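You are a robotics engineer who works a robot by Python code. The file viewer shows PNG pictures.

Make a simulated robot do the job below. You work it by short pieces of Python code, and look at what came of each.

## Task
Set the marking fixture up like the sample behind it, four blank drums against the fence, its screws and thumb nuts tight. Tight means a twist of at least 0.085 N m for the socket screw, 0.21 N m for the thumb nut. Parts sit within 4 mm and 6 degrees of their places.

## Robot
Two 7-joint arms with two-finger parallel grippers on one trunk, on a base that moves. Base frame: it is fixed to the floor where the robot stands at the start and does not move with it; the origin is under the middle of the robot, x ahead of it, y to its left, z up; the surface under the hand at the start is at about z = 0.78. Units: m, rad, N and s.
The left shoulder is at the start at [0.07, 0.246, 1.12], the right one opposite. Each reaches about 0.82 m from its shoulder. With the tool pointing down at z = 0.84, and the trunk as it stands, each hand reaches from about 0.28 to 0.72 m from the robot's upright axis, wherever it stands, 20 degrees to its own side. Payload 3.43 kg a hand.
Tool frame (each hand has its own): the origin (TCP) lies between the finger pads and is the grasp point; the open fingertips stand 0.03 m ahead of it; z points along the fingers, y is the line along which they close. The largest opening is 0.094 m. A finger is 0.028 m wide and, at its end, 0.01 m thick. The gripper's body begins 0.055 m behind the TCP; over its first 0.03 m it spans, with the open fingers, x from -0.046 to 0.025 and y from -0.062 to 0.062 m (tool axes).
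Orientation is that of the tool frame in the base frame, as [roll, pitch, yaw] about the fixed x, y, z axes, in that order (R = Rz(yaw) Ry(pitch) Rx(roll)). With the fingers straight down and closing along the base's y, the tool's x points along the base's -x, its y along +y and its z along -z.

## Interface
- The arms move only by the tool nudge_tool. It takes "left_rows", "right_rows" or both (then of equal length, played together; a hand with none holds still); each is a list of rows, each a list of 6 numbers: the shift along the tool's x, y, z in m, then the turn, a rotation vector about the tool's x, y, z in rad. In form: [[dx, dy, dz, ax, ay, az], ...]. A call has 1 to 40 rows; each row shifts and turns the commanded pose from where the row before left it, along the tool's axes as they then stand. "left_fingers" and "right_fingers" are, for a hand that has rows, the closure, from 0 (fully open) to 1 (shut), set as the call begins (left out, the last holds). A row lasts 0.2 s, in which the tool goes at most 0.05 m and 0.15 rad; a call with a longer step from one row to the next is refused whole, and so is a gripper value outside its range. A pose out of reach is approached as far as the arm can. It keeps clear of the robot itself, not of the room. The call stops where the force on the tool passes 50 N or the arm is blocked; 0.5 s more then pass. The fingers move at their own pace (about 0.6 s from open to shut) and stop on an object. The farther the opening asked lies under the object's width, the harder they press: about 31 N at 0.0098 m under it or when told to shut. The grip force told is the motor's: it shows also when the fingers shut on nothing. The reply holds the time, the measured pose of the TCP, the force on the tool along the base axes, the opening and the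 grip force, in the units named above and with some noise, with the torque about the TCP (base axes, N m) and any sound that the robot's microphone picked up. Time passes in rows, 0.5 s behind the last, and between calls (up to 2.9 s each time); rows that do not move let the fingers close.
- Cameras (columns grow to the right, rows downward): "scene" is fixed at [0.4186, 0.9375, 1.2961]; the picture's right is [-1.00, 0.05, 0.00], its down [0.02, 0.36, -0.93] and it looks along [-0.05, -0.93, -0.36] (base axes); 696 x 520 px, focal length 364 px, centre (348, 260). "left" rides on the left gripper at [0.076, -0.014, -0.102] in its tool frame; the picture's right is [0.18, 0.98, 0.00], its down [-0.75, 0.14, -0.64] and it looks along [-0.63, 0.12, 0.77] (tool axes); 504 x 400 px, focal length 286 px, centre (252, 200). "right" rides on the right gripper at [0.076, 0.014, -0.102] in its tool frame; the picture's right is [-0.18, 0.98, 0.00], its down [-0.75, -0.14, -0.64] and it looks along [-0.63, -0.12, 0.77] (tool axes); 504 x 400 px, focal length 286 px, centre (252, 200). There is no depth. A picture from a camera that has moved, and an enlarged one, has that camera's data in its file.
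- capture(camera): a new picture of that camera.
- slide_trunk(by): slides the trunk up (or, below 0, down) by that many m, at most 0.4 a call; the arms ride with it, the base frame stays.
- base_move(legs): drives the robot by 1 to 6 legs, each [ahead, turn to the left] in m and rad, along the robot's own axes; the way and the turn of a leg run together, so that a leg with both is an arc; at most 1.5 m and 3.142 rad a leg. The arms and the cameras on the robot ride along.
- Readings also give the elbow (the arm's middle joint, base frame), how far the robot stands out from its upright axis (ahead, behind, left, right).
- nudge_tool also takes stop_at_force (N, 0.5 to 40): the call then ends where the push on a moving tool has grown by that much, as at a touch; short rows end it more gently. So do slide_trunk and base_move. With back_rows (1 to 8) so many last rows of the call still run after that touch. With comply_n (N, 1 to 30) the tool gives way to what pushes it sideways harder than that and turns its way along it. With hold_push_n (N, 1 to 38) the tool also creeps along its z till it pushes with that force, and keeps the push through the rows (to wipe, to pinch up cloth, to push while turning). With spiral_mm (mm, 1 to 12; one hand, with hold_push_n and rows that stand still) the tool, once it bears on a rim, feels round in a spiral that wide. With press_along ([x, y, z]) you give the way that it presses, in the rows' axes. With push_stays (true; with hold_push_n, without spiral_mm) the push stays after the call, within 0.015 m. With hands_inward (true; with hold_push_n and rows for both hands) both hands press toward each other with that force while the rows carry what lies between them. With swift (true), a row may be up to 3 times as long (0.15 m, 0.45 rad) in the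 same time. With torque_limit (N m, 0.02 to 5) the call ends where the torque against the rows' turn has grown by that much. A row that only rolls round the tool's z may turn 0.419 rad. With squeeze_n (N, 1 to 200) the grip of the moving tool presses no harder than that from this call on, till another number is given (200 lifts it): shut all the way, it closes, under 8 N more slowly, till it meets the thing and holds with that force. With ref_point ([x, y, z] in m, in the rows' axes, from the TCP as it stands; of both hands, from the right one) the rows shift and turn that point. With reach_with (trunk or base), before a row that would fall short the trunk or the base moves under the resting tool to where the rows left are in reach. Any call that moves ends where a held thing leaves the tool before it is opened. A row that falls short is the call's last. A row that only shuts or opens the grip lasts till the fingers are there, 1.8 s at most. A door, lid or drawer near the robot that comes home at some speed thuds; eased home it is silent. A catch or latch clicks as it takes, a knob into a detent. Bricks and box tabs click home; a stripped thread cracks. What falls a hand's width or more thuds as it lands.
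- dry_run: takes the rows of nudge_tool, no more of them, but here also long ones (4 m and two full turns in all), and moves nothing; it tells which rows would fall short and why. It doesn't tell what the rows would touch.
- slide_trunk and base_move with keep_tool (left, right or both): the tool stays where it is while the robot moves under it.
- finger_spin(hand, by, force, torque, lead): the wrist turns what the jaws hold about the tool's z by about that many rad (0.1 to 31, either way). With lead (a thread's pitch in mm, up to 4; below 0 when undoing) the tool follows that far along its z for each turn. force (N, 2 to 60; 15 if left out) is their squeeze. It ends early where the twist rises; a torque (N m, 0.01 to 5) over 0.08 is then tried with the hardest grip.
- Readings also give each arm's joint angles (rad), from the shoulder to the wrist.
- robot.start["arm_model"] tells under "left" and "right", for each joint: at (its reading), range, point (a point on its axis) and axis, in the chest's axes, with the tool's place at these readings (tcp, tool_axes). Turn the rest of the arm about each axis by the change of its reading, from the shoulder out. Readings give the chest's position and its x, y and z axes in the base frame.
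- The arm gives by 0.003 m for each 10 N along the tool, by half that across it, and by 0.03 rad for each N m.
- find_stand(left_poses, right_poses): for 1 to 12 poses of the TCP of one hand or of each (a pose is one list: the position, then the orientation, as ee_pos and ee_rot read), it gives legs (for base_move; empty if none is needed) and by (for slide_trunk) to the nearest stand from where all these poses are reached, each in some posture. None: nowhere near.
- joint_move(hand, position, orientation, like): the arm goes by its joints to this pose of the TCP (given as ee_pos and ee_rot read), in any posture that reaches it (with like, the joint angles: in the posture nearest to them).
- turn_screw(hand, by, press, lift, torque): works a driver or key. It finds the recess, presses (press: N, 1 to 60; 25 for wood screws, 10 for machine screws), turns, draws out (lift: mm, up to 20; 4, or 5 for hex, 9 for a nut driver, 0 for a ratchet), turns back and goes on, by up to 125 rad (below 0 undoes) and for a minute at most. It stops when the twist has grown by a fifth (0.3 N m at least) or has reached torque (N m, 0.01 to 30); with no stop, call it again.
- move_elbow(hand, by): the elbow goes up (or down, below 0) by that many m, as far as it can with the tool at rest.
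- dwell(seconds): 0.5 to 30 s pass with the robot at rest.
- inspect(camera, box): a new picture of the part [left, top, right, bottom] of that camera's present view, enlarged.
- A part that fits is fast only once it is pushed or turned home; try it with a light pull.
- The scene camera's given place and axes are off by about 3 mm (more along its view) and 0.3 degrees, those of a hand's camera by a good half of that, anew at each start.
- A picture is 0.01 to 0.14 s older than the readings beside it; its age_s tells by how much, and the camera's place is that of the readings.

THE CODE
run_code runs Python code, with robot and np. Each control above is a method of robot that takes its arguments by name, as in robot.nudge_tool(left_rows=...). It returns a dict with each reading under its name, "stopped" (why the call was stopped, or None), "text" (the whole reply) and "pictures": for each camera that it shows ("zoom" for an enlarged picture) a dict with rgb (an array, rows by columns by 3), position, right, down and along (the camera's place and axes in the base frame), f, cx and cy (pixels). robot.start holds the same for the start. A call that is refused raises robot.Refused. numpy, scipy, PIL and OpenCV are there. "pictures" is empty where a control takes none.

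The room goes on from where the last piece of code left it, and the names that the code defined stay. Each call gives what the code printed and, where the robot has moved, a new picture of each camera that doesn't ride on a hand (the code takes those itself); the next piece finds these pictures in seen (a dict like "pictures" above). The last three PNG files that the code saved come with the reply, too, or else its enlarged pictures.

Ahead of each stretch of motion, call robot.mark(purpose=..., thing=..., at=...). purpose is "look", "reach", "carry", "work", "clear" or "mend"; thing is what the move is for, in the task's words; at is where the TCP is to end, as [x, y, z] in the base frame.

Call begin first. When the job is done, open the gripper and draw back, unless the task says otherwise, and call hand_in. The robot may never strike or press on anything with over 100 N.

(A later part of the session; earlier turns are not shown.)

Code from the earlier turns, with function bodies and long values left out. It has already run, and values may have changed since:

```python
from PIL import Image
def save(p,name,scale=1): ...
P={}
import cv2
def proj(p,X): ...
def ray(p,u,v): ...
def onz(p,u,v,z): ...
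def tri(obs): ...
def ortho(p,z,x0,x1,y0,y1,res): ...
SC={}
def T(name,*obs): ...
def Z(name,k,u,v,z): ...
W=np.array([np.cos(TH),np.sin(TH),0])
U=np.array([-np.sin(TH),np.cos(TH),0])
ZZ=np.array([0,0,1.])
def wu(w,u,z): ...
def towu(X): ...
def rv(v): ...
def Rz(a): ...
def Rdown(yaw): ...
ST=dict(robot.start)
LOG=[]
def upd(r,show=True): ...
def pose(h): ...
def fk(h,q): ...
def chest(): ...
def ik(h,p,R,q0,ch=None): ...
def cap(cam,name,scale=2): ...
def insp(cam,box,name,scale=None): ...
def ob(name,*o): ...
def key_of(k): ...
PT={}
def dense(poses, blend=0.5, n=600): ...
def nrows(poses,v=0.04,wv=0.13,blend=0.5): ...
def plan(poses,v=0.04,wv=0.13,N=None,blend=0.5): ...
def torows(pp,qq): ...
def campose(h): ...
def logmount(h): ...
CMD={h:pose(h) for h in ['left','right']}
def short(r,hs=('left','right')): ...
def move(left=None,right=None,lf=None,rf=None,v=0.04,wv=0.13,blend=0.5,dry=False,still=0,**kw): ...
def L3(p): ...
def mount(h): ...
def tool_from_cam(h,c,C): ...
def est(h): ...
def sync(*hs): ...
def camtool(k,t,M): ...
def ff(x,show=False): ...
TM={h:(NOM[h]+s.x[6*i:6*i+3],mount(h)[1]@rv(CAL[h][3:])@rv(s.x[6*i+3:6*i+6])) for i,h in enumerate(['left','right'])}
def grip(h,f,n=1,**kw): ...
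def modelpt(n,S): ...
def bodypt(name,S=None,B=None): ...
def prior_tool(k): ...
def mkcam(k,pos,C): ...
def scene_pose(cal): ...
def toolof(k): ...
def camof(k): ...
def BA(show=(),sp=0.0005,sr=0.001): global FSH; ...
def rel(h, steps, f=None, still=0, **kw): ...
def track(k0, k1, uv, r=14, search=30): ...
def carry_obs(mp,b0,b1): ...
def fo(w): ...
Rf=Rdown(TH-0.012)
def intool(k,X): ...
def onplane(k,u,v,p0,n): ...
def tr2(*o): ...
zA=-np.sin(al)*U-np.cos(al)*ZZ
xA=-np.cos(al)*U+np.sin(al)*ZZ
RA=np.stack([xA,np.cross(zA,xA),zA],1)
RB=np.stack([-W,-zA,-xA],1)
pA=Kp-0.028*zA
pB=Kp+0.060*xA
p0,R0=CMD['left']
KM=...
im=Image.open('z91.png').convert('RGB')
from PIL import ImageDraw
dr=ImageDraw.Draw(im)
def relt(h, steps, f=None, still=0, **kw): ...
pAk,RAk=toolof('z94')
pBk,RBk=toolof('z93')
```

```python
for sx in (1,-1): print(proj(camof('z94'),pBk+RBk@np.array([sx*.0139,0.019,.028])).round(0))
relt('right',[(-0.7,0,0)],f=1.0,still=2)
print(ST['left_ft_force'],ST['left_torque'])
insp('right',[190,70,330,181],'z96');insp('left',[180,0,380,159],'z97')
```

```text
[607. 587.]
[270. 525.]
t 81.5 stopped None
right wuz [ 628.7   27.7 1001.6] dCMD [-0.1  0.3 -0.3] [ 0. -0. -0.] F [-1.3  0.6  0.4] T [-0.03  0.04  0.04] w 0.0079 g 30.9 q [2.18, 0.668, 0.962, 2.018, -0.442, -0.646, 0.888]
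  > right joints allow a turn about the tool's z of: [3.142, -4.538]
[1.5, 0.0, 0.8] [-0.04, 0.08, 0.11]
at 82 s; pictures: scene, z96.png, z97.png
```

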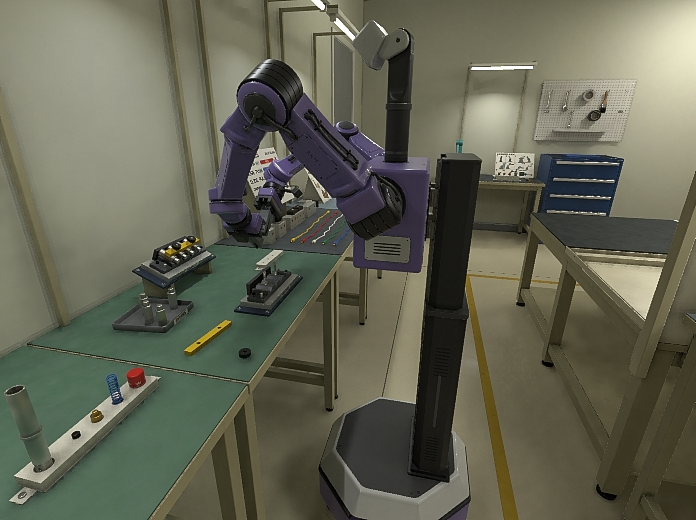

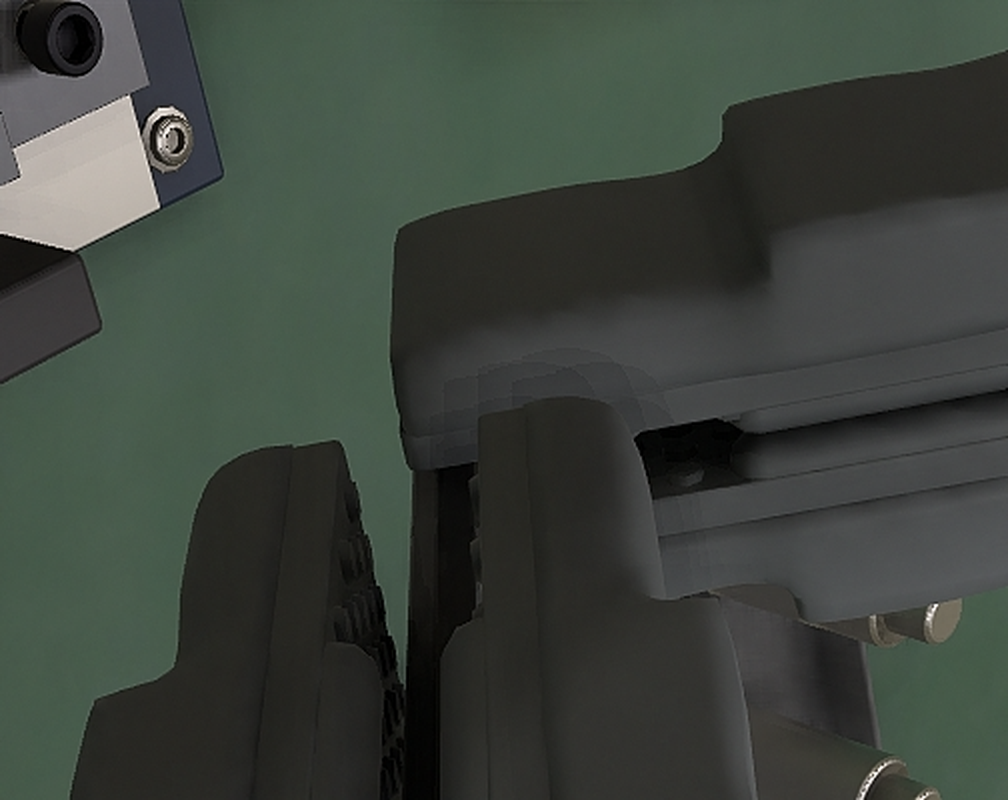

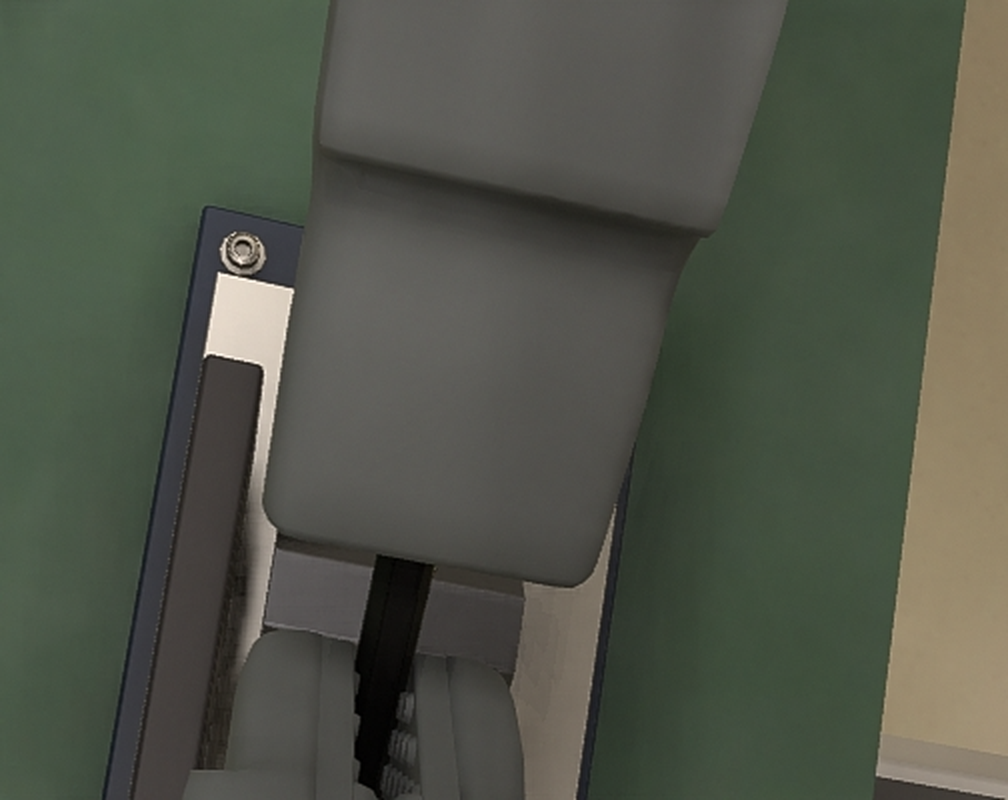

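```python
t,M=TM['right']
def toolray(k,u,v):
    t,M=TM[P[k]['cam']];c=mkcam(k,t,M);return t,ray(c,u,v)
for k,u,v,x in [('z37',494,440,.0139),('z37',450,470,.0125),('z38',330,393,.0139),('z38',395,410,.0125),('z91',585,577,.0139),('z93',232,658,.0139),('z93',270,672,.0125)]:
    o,d=toolray(k,u,v);print(k,((o+d*(x-o[0])/d[0])*1e3).round(1))
# left finger's ridge end seen from the right camera, in the left tool frame
pAk,RAk=toolof('z91') if False else toolof('z92')
X=onplane('z91',585,192,pAk+RAk@np.array([.0135,0,0]),RAk[:,0]);print((RAk.T@(X-pAk)*1e3).round(1))
```

```text
z37 [13.9 47.1  3.4]
z37 [12.5 45.5  4. ]
z38 [ 13.9 -46.8   3.2]
z38 [ 12.5 -44.4   3.2]
z91 [13.9 15.9  3.2]
z93 [ 13.9 -10.3   3.3]
z93 [12.5 -8.3  3.3]
[13.5  0.6  4.7]
at 82 s; pictures: none, as the robot has not moved
```

```python
robot.mark(purpose='mend',thing='hex key, grip anew on the flat pads',at=L3(est('right')[0]+0.0225*xA))
relt('right',[(0,0,0),(0,0,-4),(-0.5,0,-10),(0,0,-8.5)],f=fo(0.016))
insp('left',[180,0,380,159],'z98');insp('right',[190,70,330,181],'z99')
pAk,RAk=toolof('z98');pBk,RBk=toolof('z99')
for n,x in KM.items():
    X=pAk+RAk@np.array(x);uv=proj(camof('z99'),X);print(n,(RBk.T@(X-pBk)*1e3).round(1),uv.round(0))
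for sx in (1,-1): print(proj(camof('z98'),pBk+RBk@np.array([sx*.0139,0.017,.028])).round(0))
```

```text
t 83.1 stopped None
right wuz [ 629.8   11.8 1019.1] dCMD [-0.3 -0.3 -0. ] [-0.  0. -0.] F [-0.8  0.3 -0.5] T [0.04 0.01 0.02] w 0.016 g 0.0 q [2.218, 0.723, 0.962, 2.028, -0.407, -0.709, 0.892]
  > right joints allow a turn about the tool's z of: [3.142, -4.712]
tip [  0.1  -0.9 101.9] [436. 227.]
five [ 0.1  1.6 54.6] [463. 440.]
fing [ 0.1 -0.9 68.9] [435. 370.]
corner [ 0.  -1.   9.5] [430. 761.]
short [-33.   -0.7   9.6] [ 515. 1111.]
[684. 286.]
[301. 206.]
at 83 s; pictures: scene, z98.png, z99.png
```

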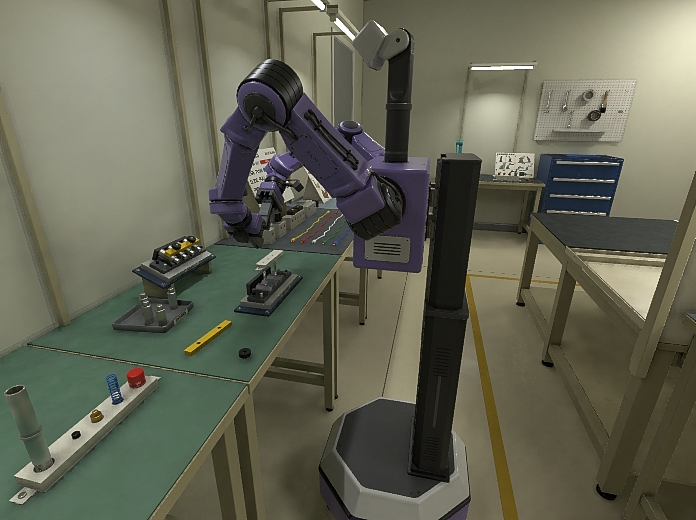

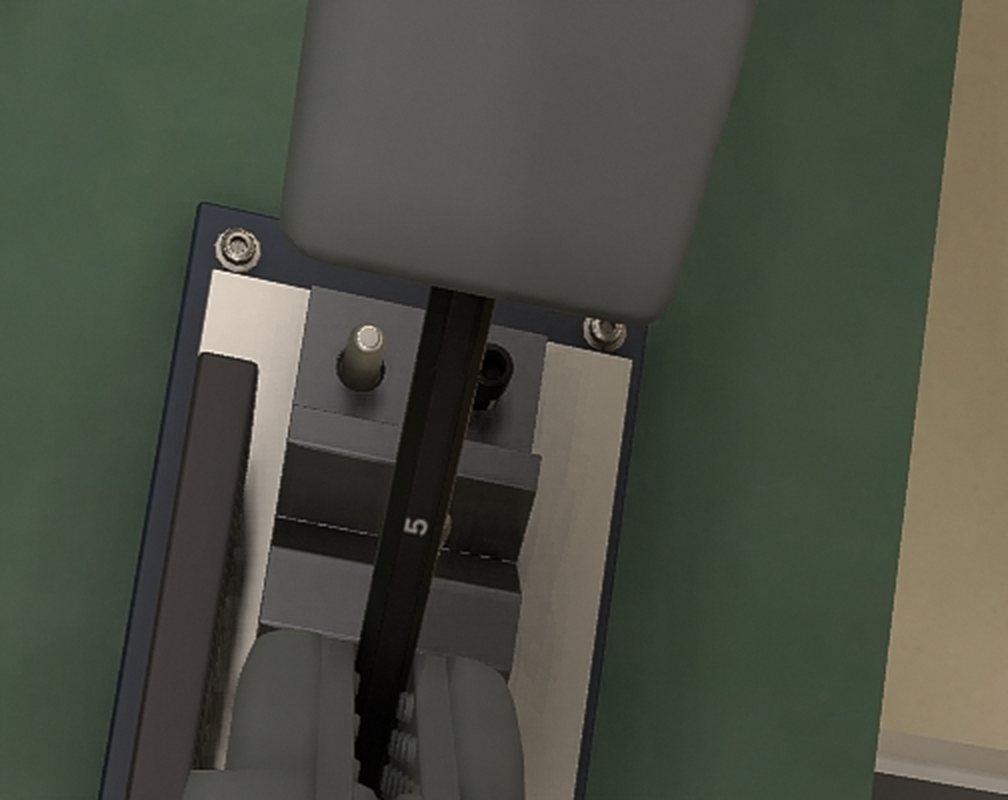

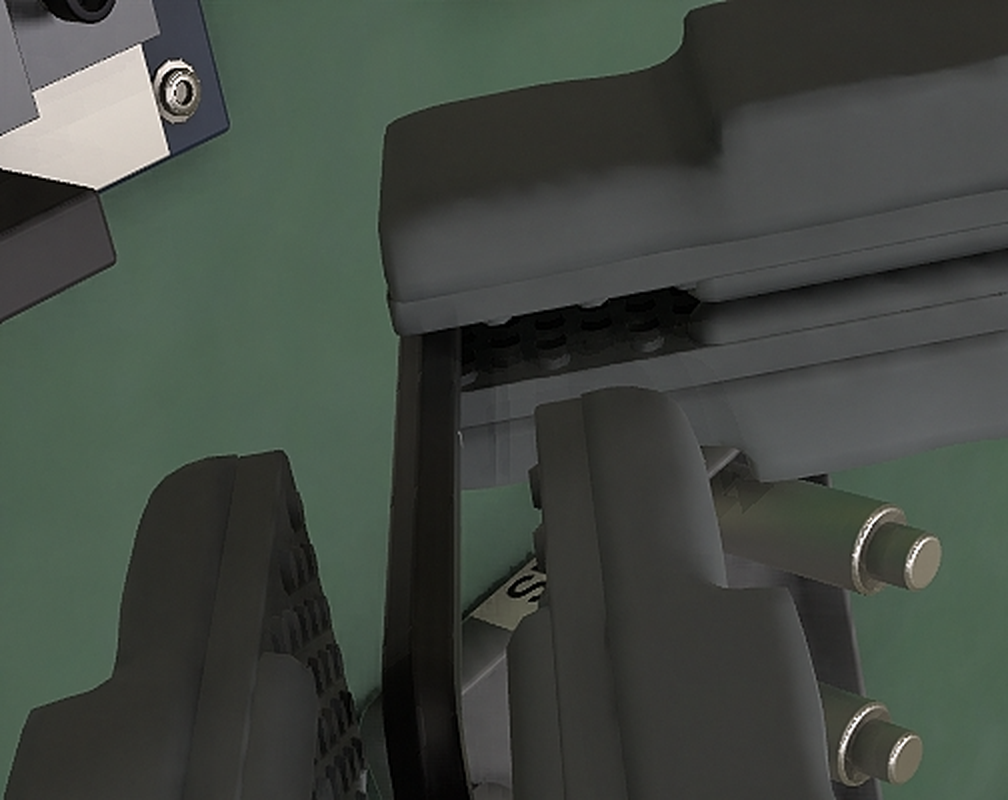

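```python
relt('right',[(0.9,-1.4,0.3),(0,0,0)])
relt('right',[(0,0,0)],f=1.0,still=1)
print(ST['left_ft_force'],ST['left_torque'])
insp('left',[180,0,380,159],'z100');insp('right',[190,70,330,181],'z101')
```

```text
t 83.6 stopped None
right wuz [ 629.6   10.8 1016.8] dCMD [-0.2 -0.4  0.5] [ 0. -0.  0.] F [0.5 0.1 0.7] T [-0.01 -0.    0.  ] w 0.016 g 0.0 q [2.218, 0.726, 0.958, 2.03, -0.408, -0.709, 0.89]
  > right joints allow a turn about the tool's z of: [3.142, -4.712]
t 84.4 stopped None
right wuz [ 629.8   10.9 1016.5] dCMD [-0.2 -0.4  0.5] [ 0.  1. -1.] F [-0.2 -0.3 -0.5] T [ 0.08 -0.01  0.01] w 0.0044 g 30.8 q [2.217, 0.728, 0.958, 2.03, -0.408, -0.709, 0.888]
  > right joints allow a turn about the tool's z of: [3.142, -4.712]
[-0.1, 0.2, 0.2] [-0.07, 0.05, 0.04]
at 84 s; pictures: scene, z100.png, z101.png
```

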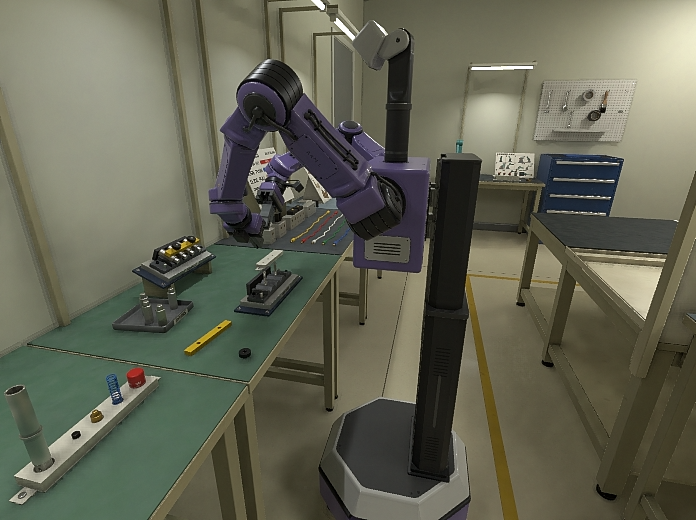

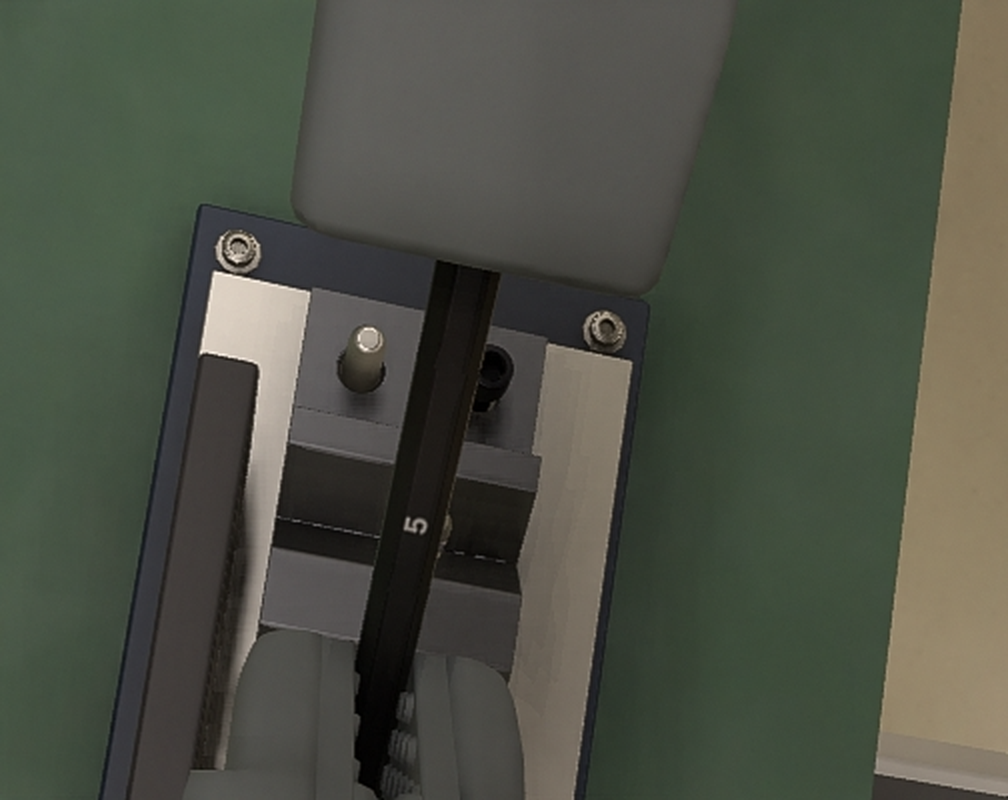

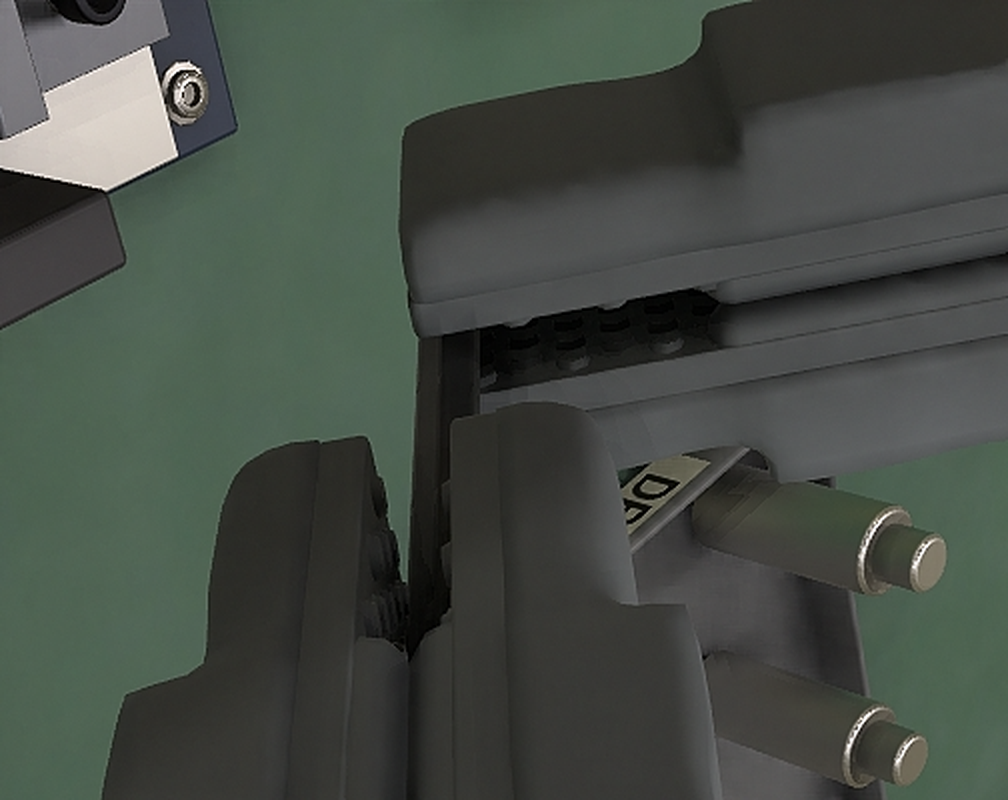

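```python
robot.mark(purpose='clear',thing='hex key, left hand lets go',at=L3(est('left')[0]-0.04*zA))
relt('left',[(0,0,0),(0,0,0),(0,0,-8),(0,0,-16),(0,0,-16)],f=fo(0.03))
insp('right',[200,60,320,155],'z102');insp('left',[180,0,380,159],'z103')
def topview(k,C,half=0.007,res=0.00002,gain=1,gam=0.5):
    n=int(2*half/res);s=(np.arange(n)-n/2+.5)*res
    X=C[None,None,:]-s[:,None,None]*W-s[None,:,None]*U
    uv=(proj(camof(k),X)/SC[k]).astype(np.float32)
    im=cv2.remap(P[k]['rgb'],uv[...,0]-.5,uv[...,1]-.5,cv2.INTER_CUBIC).astype(float)
    return np.clip(255*(im*gain/255)**gam,0,255).astype(np.uint8)
Image.fromarray(np.hstack([topview('z76',PT['scrL'],gain=4),topview('z83',PT['scrR'],gain=4)])).save('t.png')
```

```text
t 86.3 stopped None
left wuz [ 627.5  115.4 1006.8] dCMD [-1.3 -1.2 -0.7] [ 0.  0. -0.] F [ 0.4 -0.6 -0.9] T [0.02 0.03 0.02] w 0.0307 g 0.0 q [2.704, 0.454, 0.286, 2.098, 0.628, -0.777, 1.515]
  > left joints allow a turn about the tool's z of: [5.76, -1.745]
at 86 s; pictures: scene, z102.png, z103.png, t.png
```

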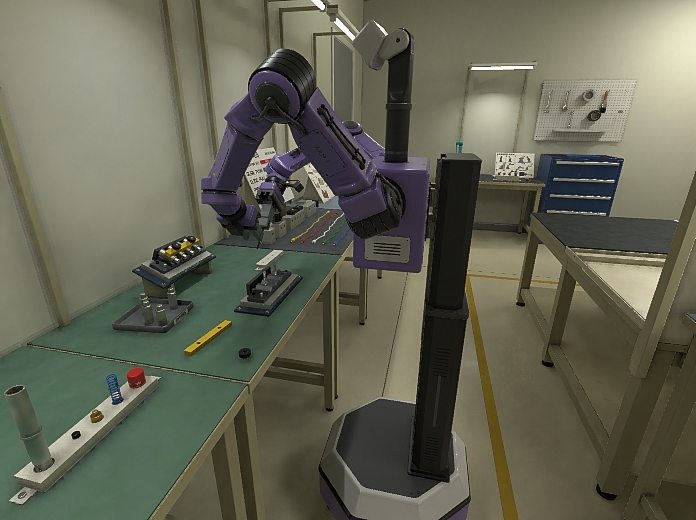

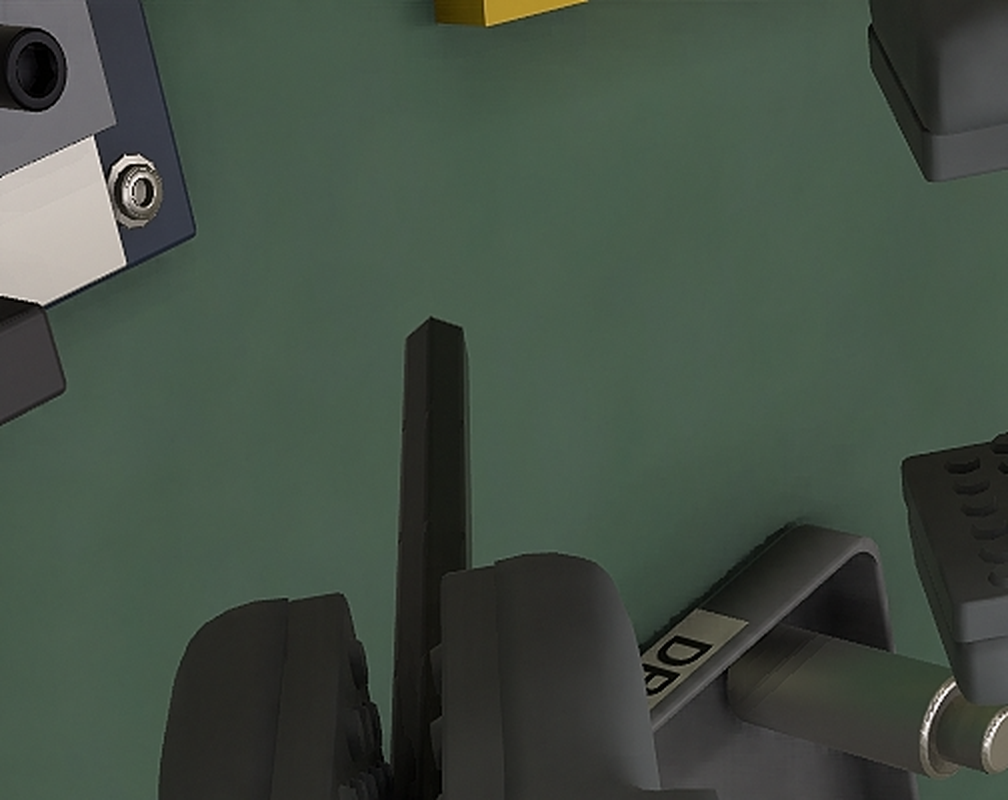

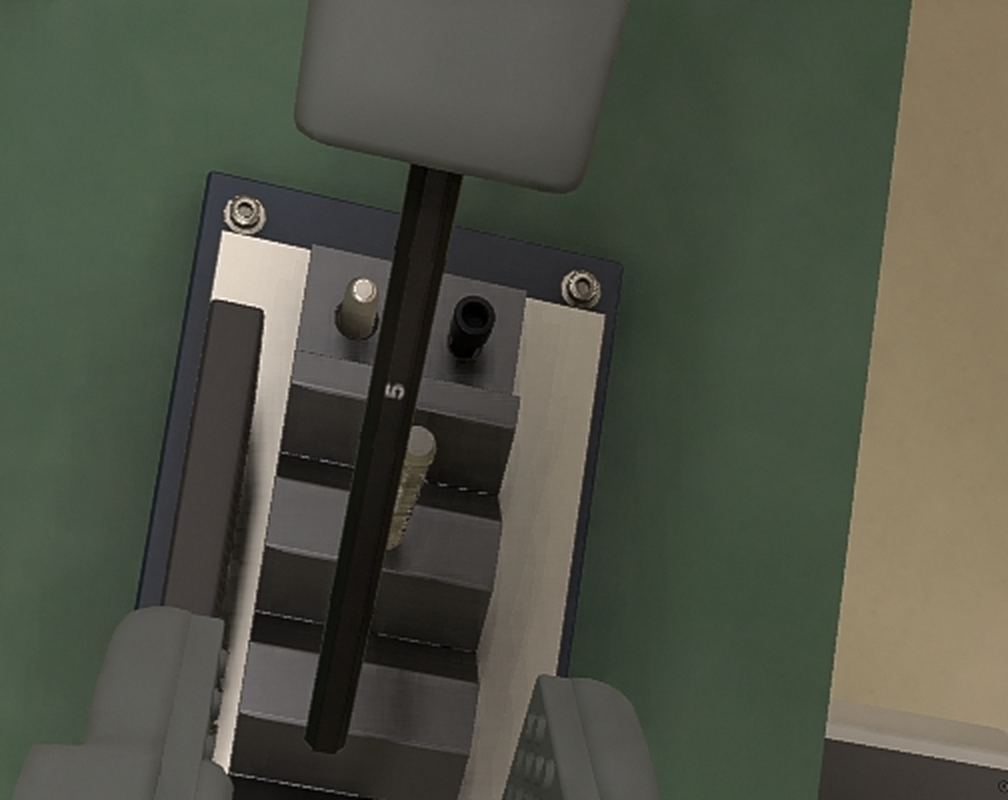

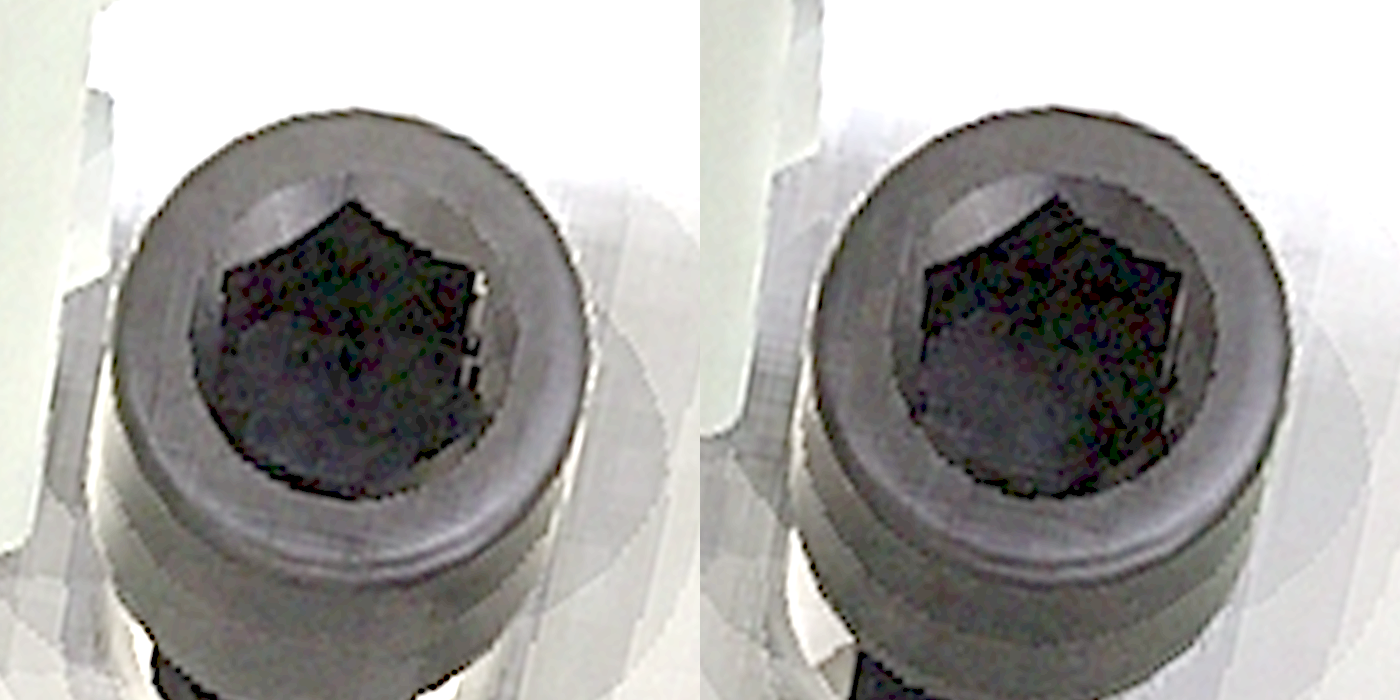

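```python
Xt,res=tr2(('z102',437,345),('z103',325,740));print(res*1e3,intool('z102',Xt))
o,d=toolray('z102',432,317);KT=o+d*(0.1018-o[2])/d[2]-[.0029,0,0];print(KT*1e3)
sync('left','right');p0,R0=CMD['right']
SL=bodypt('fix:Ls');SL[2]=PT['scrL'][2];SR=bodypt('fix:Rs');SR[2]=PT['scrR'][2]
tg=SL+0.006*ZZ-Rf@KT
parkL=(wu(.63,.35,1.02),RA)
robot.mark(purpose='carry',thing='hex key to the left socket screw',at=L3(tg))
pathR=[(wu(.63,.09,1.03),Rf),(tg+0.07*ZZ,Rf),(tg,Rf)]
move(left=[parkL],right=pathR,dry=True)
move(left=[parkL],right=pathR,v=0.035,still=1)
insp('right',[210,70,290,133.5],'z104');insp('scene',[230,268,290,313],'z105')
```

```text
[0.6871 0.6871] [ 0.46  0.14 99.71]
[ -0.0692   0.2115 101.8   ]
11 every row is in reach
t 89.3 stopped None
left wuz [ 631.   351.1 1020.1] dCMD [1.  1.1 0.1] [ 4. -0. -2.] F [-0.4 -0.5  0.6] T [ 0.01 -0.05 -0.03] w 0.0307 g 0.0 q [2.916, 0.716, -0.241, 1.848, 0.511, -1.37, 1.522]
right wuz [629.6 130.1 931.7] dCMD [-0.   0.4 -0.3] [ 1. -3.  3.] F [-0.3 -0.4 -0.5] T [0.02 0.04 0.01] w 0.0043 g 30.9 q [2.267, -0.248, 0.859, 1.452, -0.29, -1.168, 1.452]
  > left joints allow a turn about the tool's z of: [4.712, -1.745]
  > right joints allow a turn about the tool's z of: [0.349, -5.411]
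at 89 s; pictures: scene, z104.png, z105.png
```

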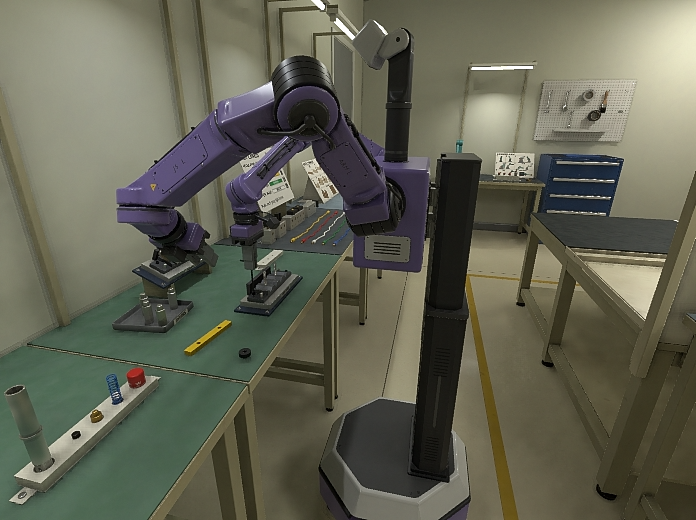

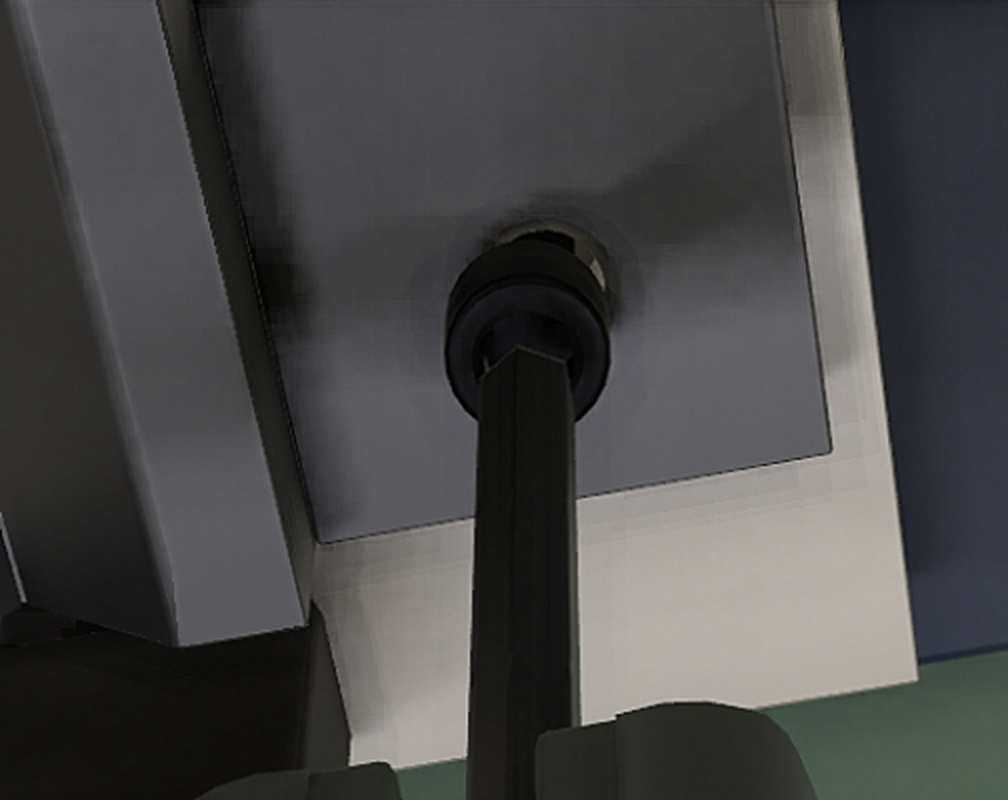

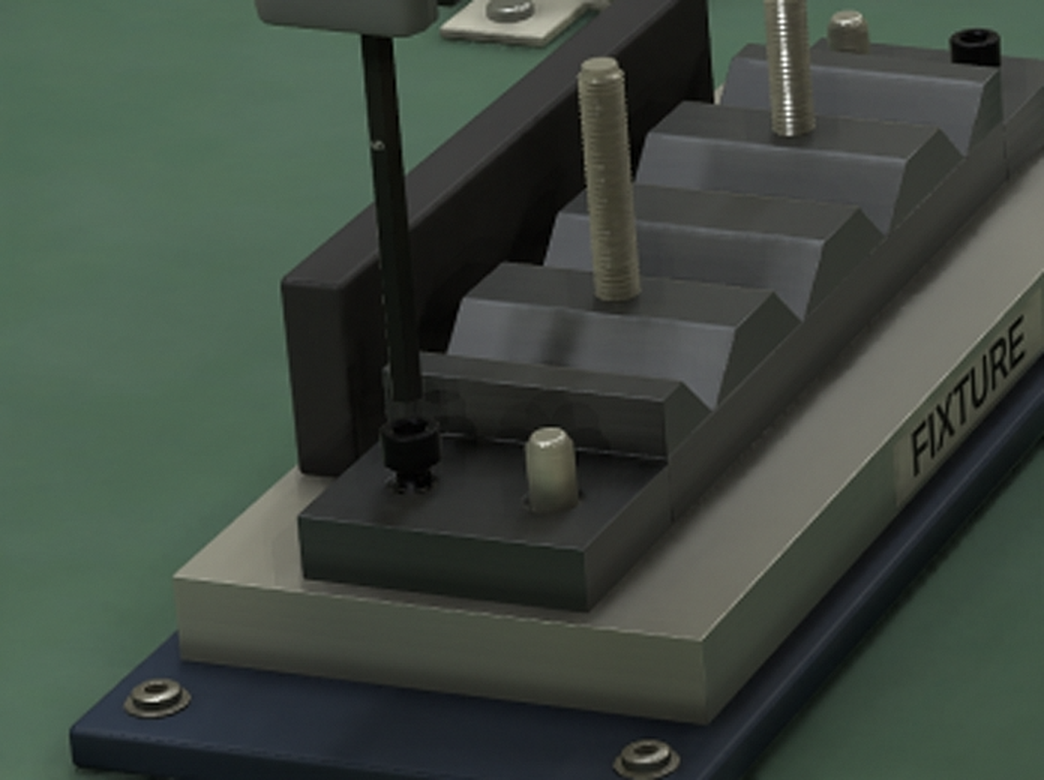

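```python
Xt,res=tr2(('z104',526,390),('z105',405.5,396));Hh,res2=tr2(('z104',528,355),('z105',411,428));print(res*1e3,res2*1e3,intool('z104',Xt),towu(Hh-Xt)*1e3,towu(Hh))
X=onplane('z105',376,38,Xt,U);print('lean in w',towu(X-Xt)*1e3)
```

```text
[0.0449 0.0449] [0.2718 0.2718] [  0.26  -0.02 102.1 ] [-0.1183 -0.0157 -5.8728] [0.6296 0.13   0.8243]
lean in w [-0.6347  0.     65.1791]
at 89 s; pictures: none, as the robot has not moved
```

```python
robot.mark(purpose='work',thing='left socket screw, tighten',at=L3(est('right')[0]-0.013*ZZ))
r=upd(robot.turn_screw(hand='right',by=35,press=8,lift=5,torque=0.18),False);sync('right');short(r,['right']);print(ST['right_ee_rot'])
cap('right','r13');insp('right',[210,70,290,133.5],'z106');insp('scene',[220,255,300,315],'z107')
```

```text
t 151.9 stopped the bit has found no recess
right wuz [625.7 128.1 925.3] dCMD [-0.4 -0.7 -0.5] [ 1. -1. -0.] F [-0.2  0.3  0.1] T [ 0.01  0.01 -0.01] w 0.0043 g 30.4 q [1.995, -0.07, 1.126, 1.464, -0.641, -1.401, -1.086]
  > turned: 0.0
  > stopped: the bit has found no recess
[-3.138, 0.021, -0.596]
at 152 s; pictures: scene, r13.png, z106.png, z107.png
```

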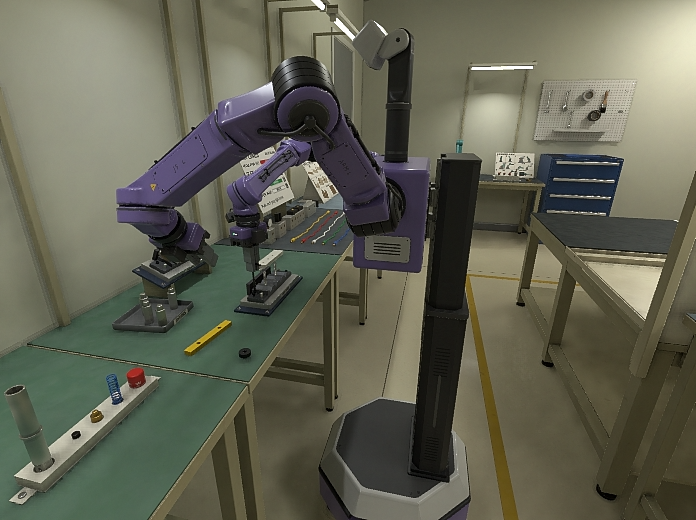

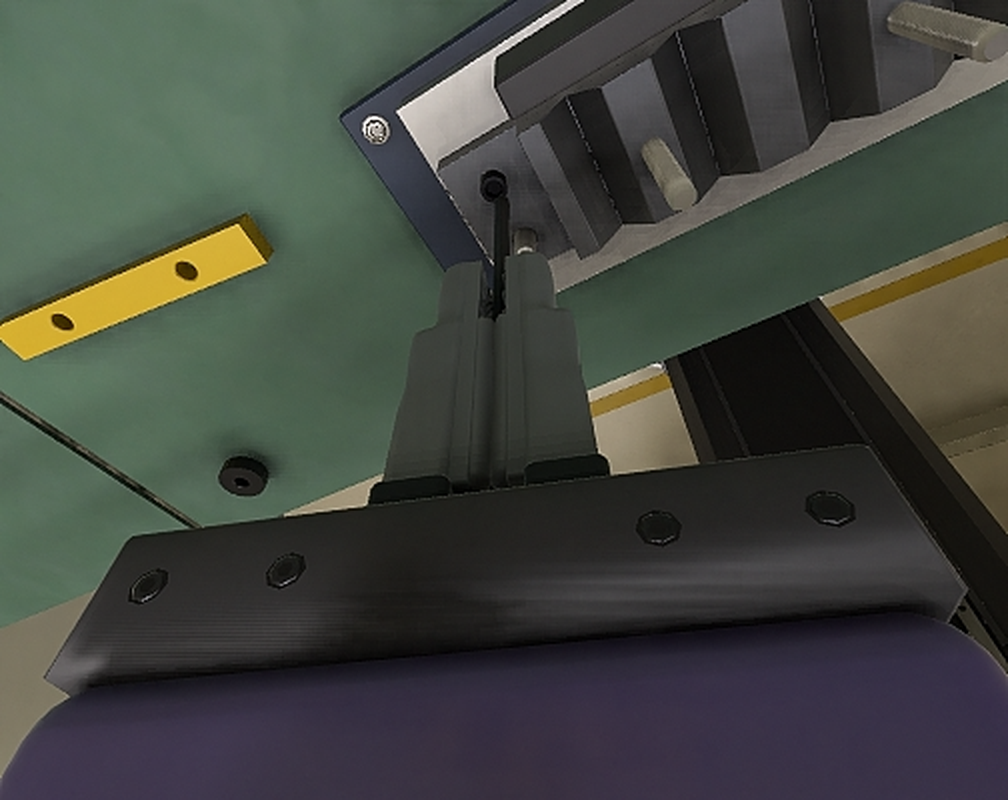

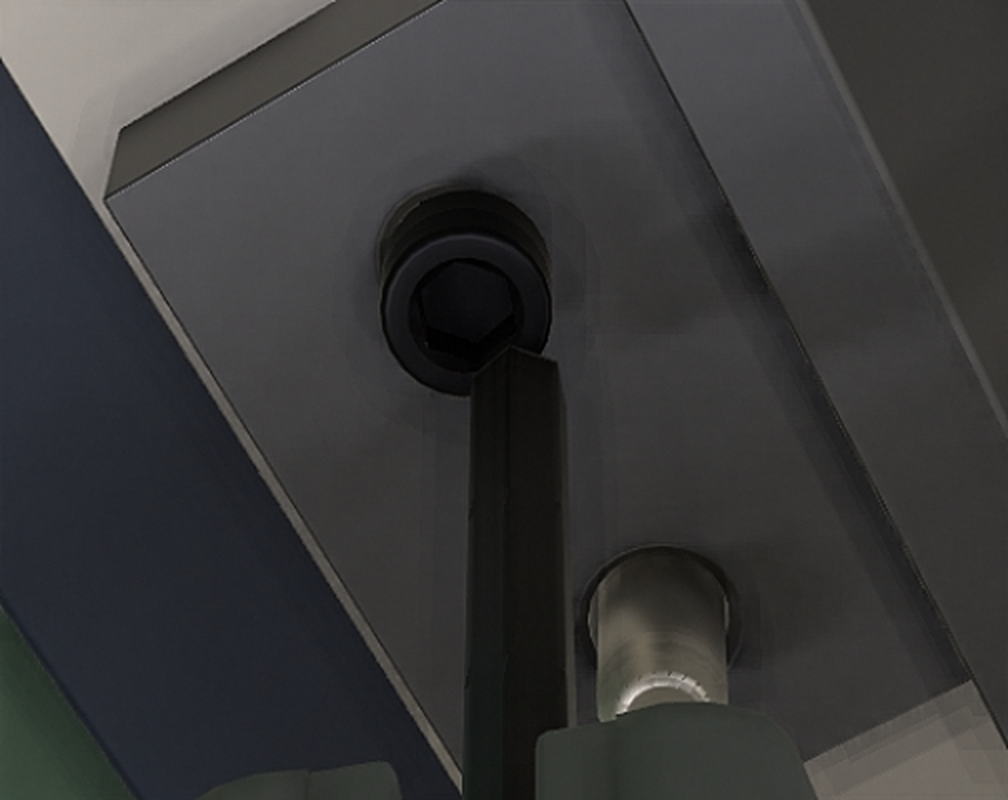

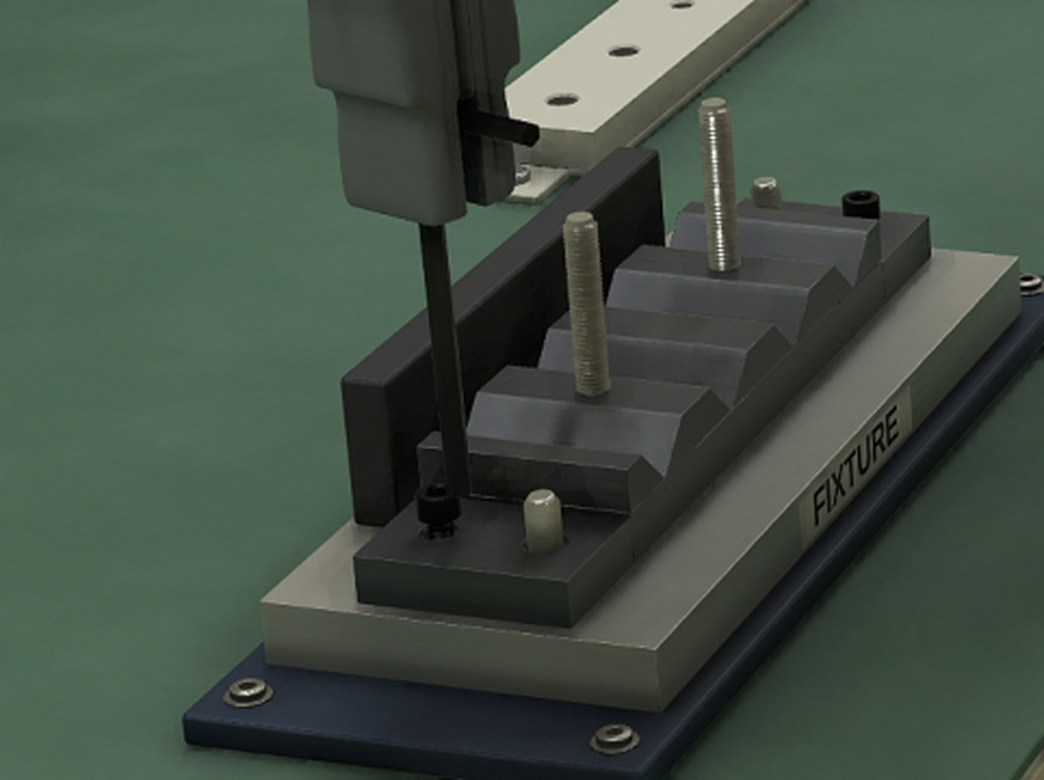

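```python
Hh,res=tr2(('z106',466,313),('z107',437,493));print(towu(Hh),res*1e3)
Hh=onz(camof('z106'),466,313,SL[2]);print(towu(Hh),towu(SL))
o,d=toolray('z106',508,347);KT=o+d*(0.102-o[2])/d[2]-[.0029,0,0];print(KT*1e3)
p,R=toolof('z106');print('tip',towu(p+R@KT),'z axis',towu(R[:,2]),'x axis angle',np.degrees(np.arctan2(R[:,0]@U,R[:,0]@W)))
print(proj(camof('z107'),p+R@KT),proj(camof('z107'),p+R@[0,0,.031]),proj(camof('z107'),SL))
insp('scene',[236,280,276,310],'z108')
Image.fromarray(topview('z106',Hh,gain=4)).save('t.png')
for a_ in (-1.5,-2.0,-2.3,-2.6):
    print(a_,robot.dry_run(right_rows=[[0,0,0.0,0,0,a_/8]]*8)['text'])
```

```text
[0.6298 0.1305 0.8236] [0.1482 0.1482]
[0.6301 0.1304 0.8242] [0.6297 0.1299 0.8242]
[  0.0571  -0.5736 102.    ]
tip [0.6243 0.1304 0.8238] z axis [-0.0198  0.0095 -0.9998] x axis angle -18.946801600222756
[458.8256 494.6239] [429.6953 199.7664] [437.5368 490.01  ]
-1.5 every row is in reach
-2.0 every row is in reach
-2.3 every row is in reach
-2.6 every row is in reach
at 152 s; pictures: scene, z108.png, t.png
```

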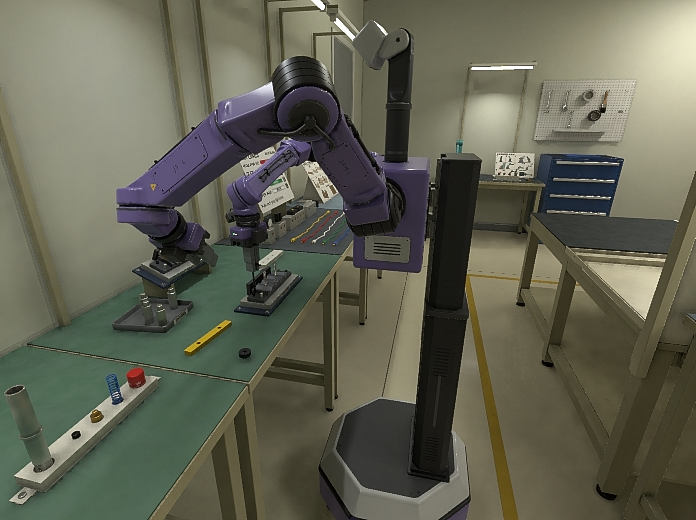

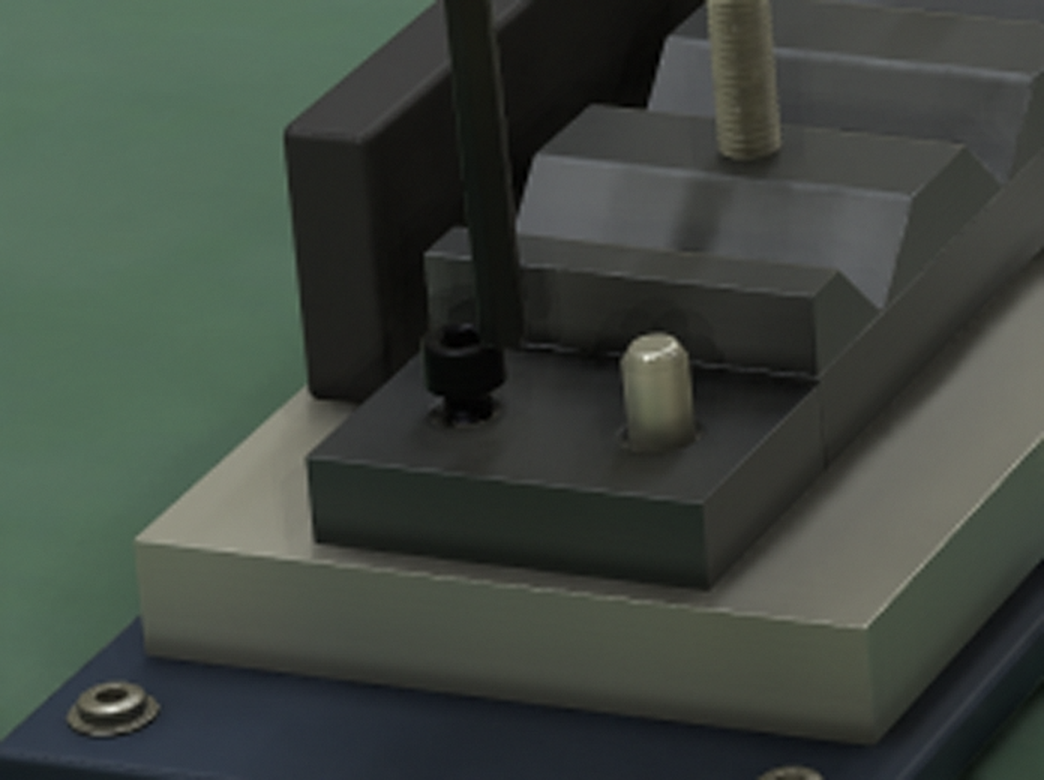

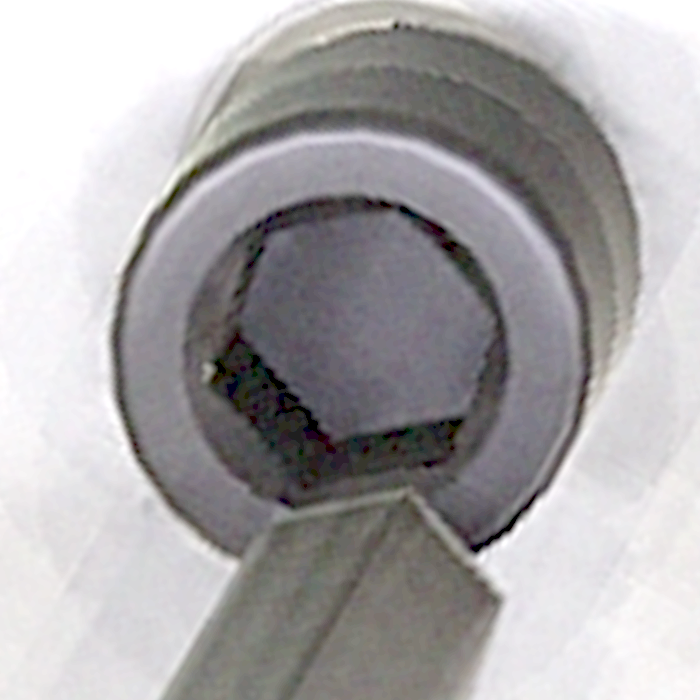

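```python
for a_ in (3.14,3.5,3.9,4.2,-3.14):
    print(a_,robot.dry_run(right_rows=[[0,0,0.0,0,0,a_/12]]*12)['text'])
print(robot.dry_run(right_rows=[[0,0,0.0,0,0,-2.094/6]]*6+[[0,0,0.0,0,0,5.236/13]]*13+[[0,0,0.0,0,0,-5.236/13]]*13)['text'])
print(LOG[-1]['text'])
```

```text
3.14 every row is in reach
3.5 every row is in reach
3.9 every row is in reach
4.2 every row is in reach
-3.14 right hand would fall short: row 11, 12 (row 11: joint 6, 7 at its end (1 is at the shoulder); short by 0.001 m and 0.14 rad; another posture of the arm reaches the last pose; with reach_with the robot looks for a place from which the rows are in reach)
every row is in reach
time: 151.9
left_ee_pos: [0.7011, 0.1734, 1.0201]
left_ee_rot: [-3.141, -0.779, -1.839]
left_ft_force: [0.2, 0.2, -1.0]
left_mean force: [0.01, -0.01, -0.02]
left_torque: [-0.01, 0.01, -0.02]
left_width: 0.0307
left_finger_force: 0.1
left_joint angles: [2.918, 0.714, -0.241, 1.847, 0.513, -1.372, 1.524]
left_elbow: [0.4524, 0.3606, 1.3233]
right_ee_pos: [0.6374, -0.0404, 0.9253]
right_ee_rot: [-3.138, 0.021, -0.596]
right_ft_force: [-0.1, 0.3, 0.1]
right_mean force: [0.08, 0.0, 2.66]
right_torque: [0.01, 0.01, -0.01]
right_width: 0.0043
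right_finger_force: 30.4
right_joint angles: [1.995, -0.07, 1.126, 1.464, -0.641, -1.401, -1.086]
right_elbow: [0.4671, -0.3079, 1.2269]
trunk travel left (down, up): [-0.701, 0.139]
robot x, y, heading: [0.1906, -0.0306, -0.27]
stands out: [0.53, 0.272, 0.523, 0.309]
chest position: [0.1936, -0.0256, 1.1228]
chest axes: [[0.9645, -0.2641, -0.0002], [0.2641, 0.9645, -0.0003], [0.0003, 0.0002, 1.0]]
turned: 0.0
stopped: the bit has found no recess
at 152 s; pictures: scene
```

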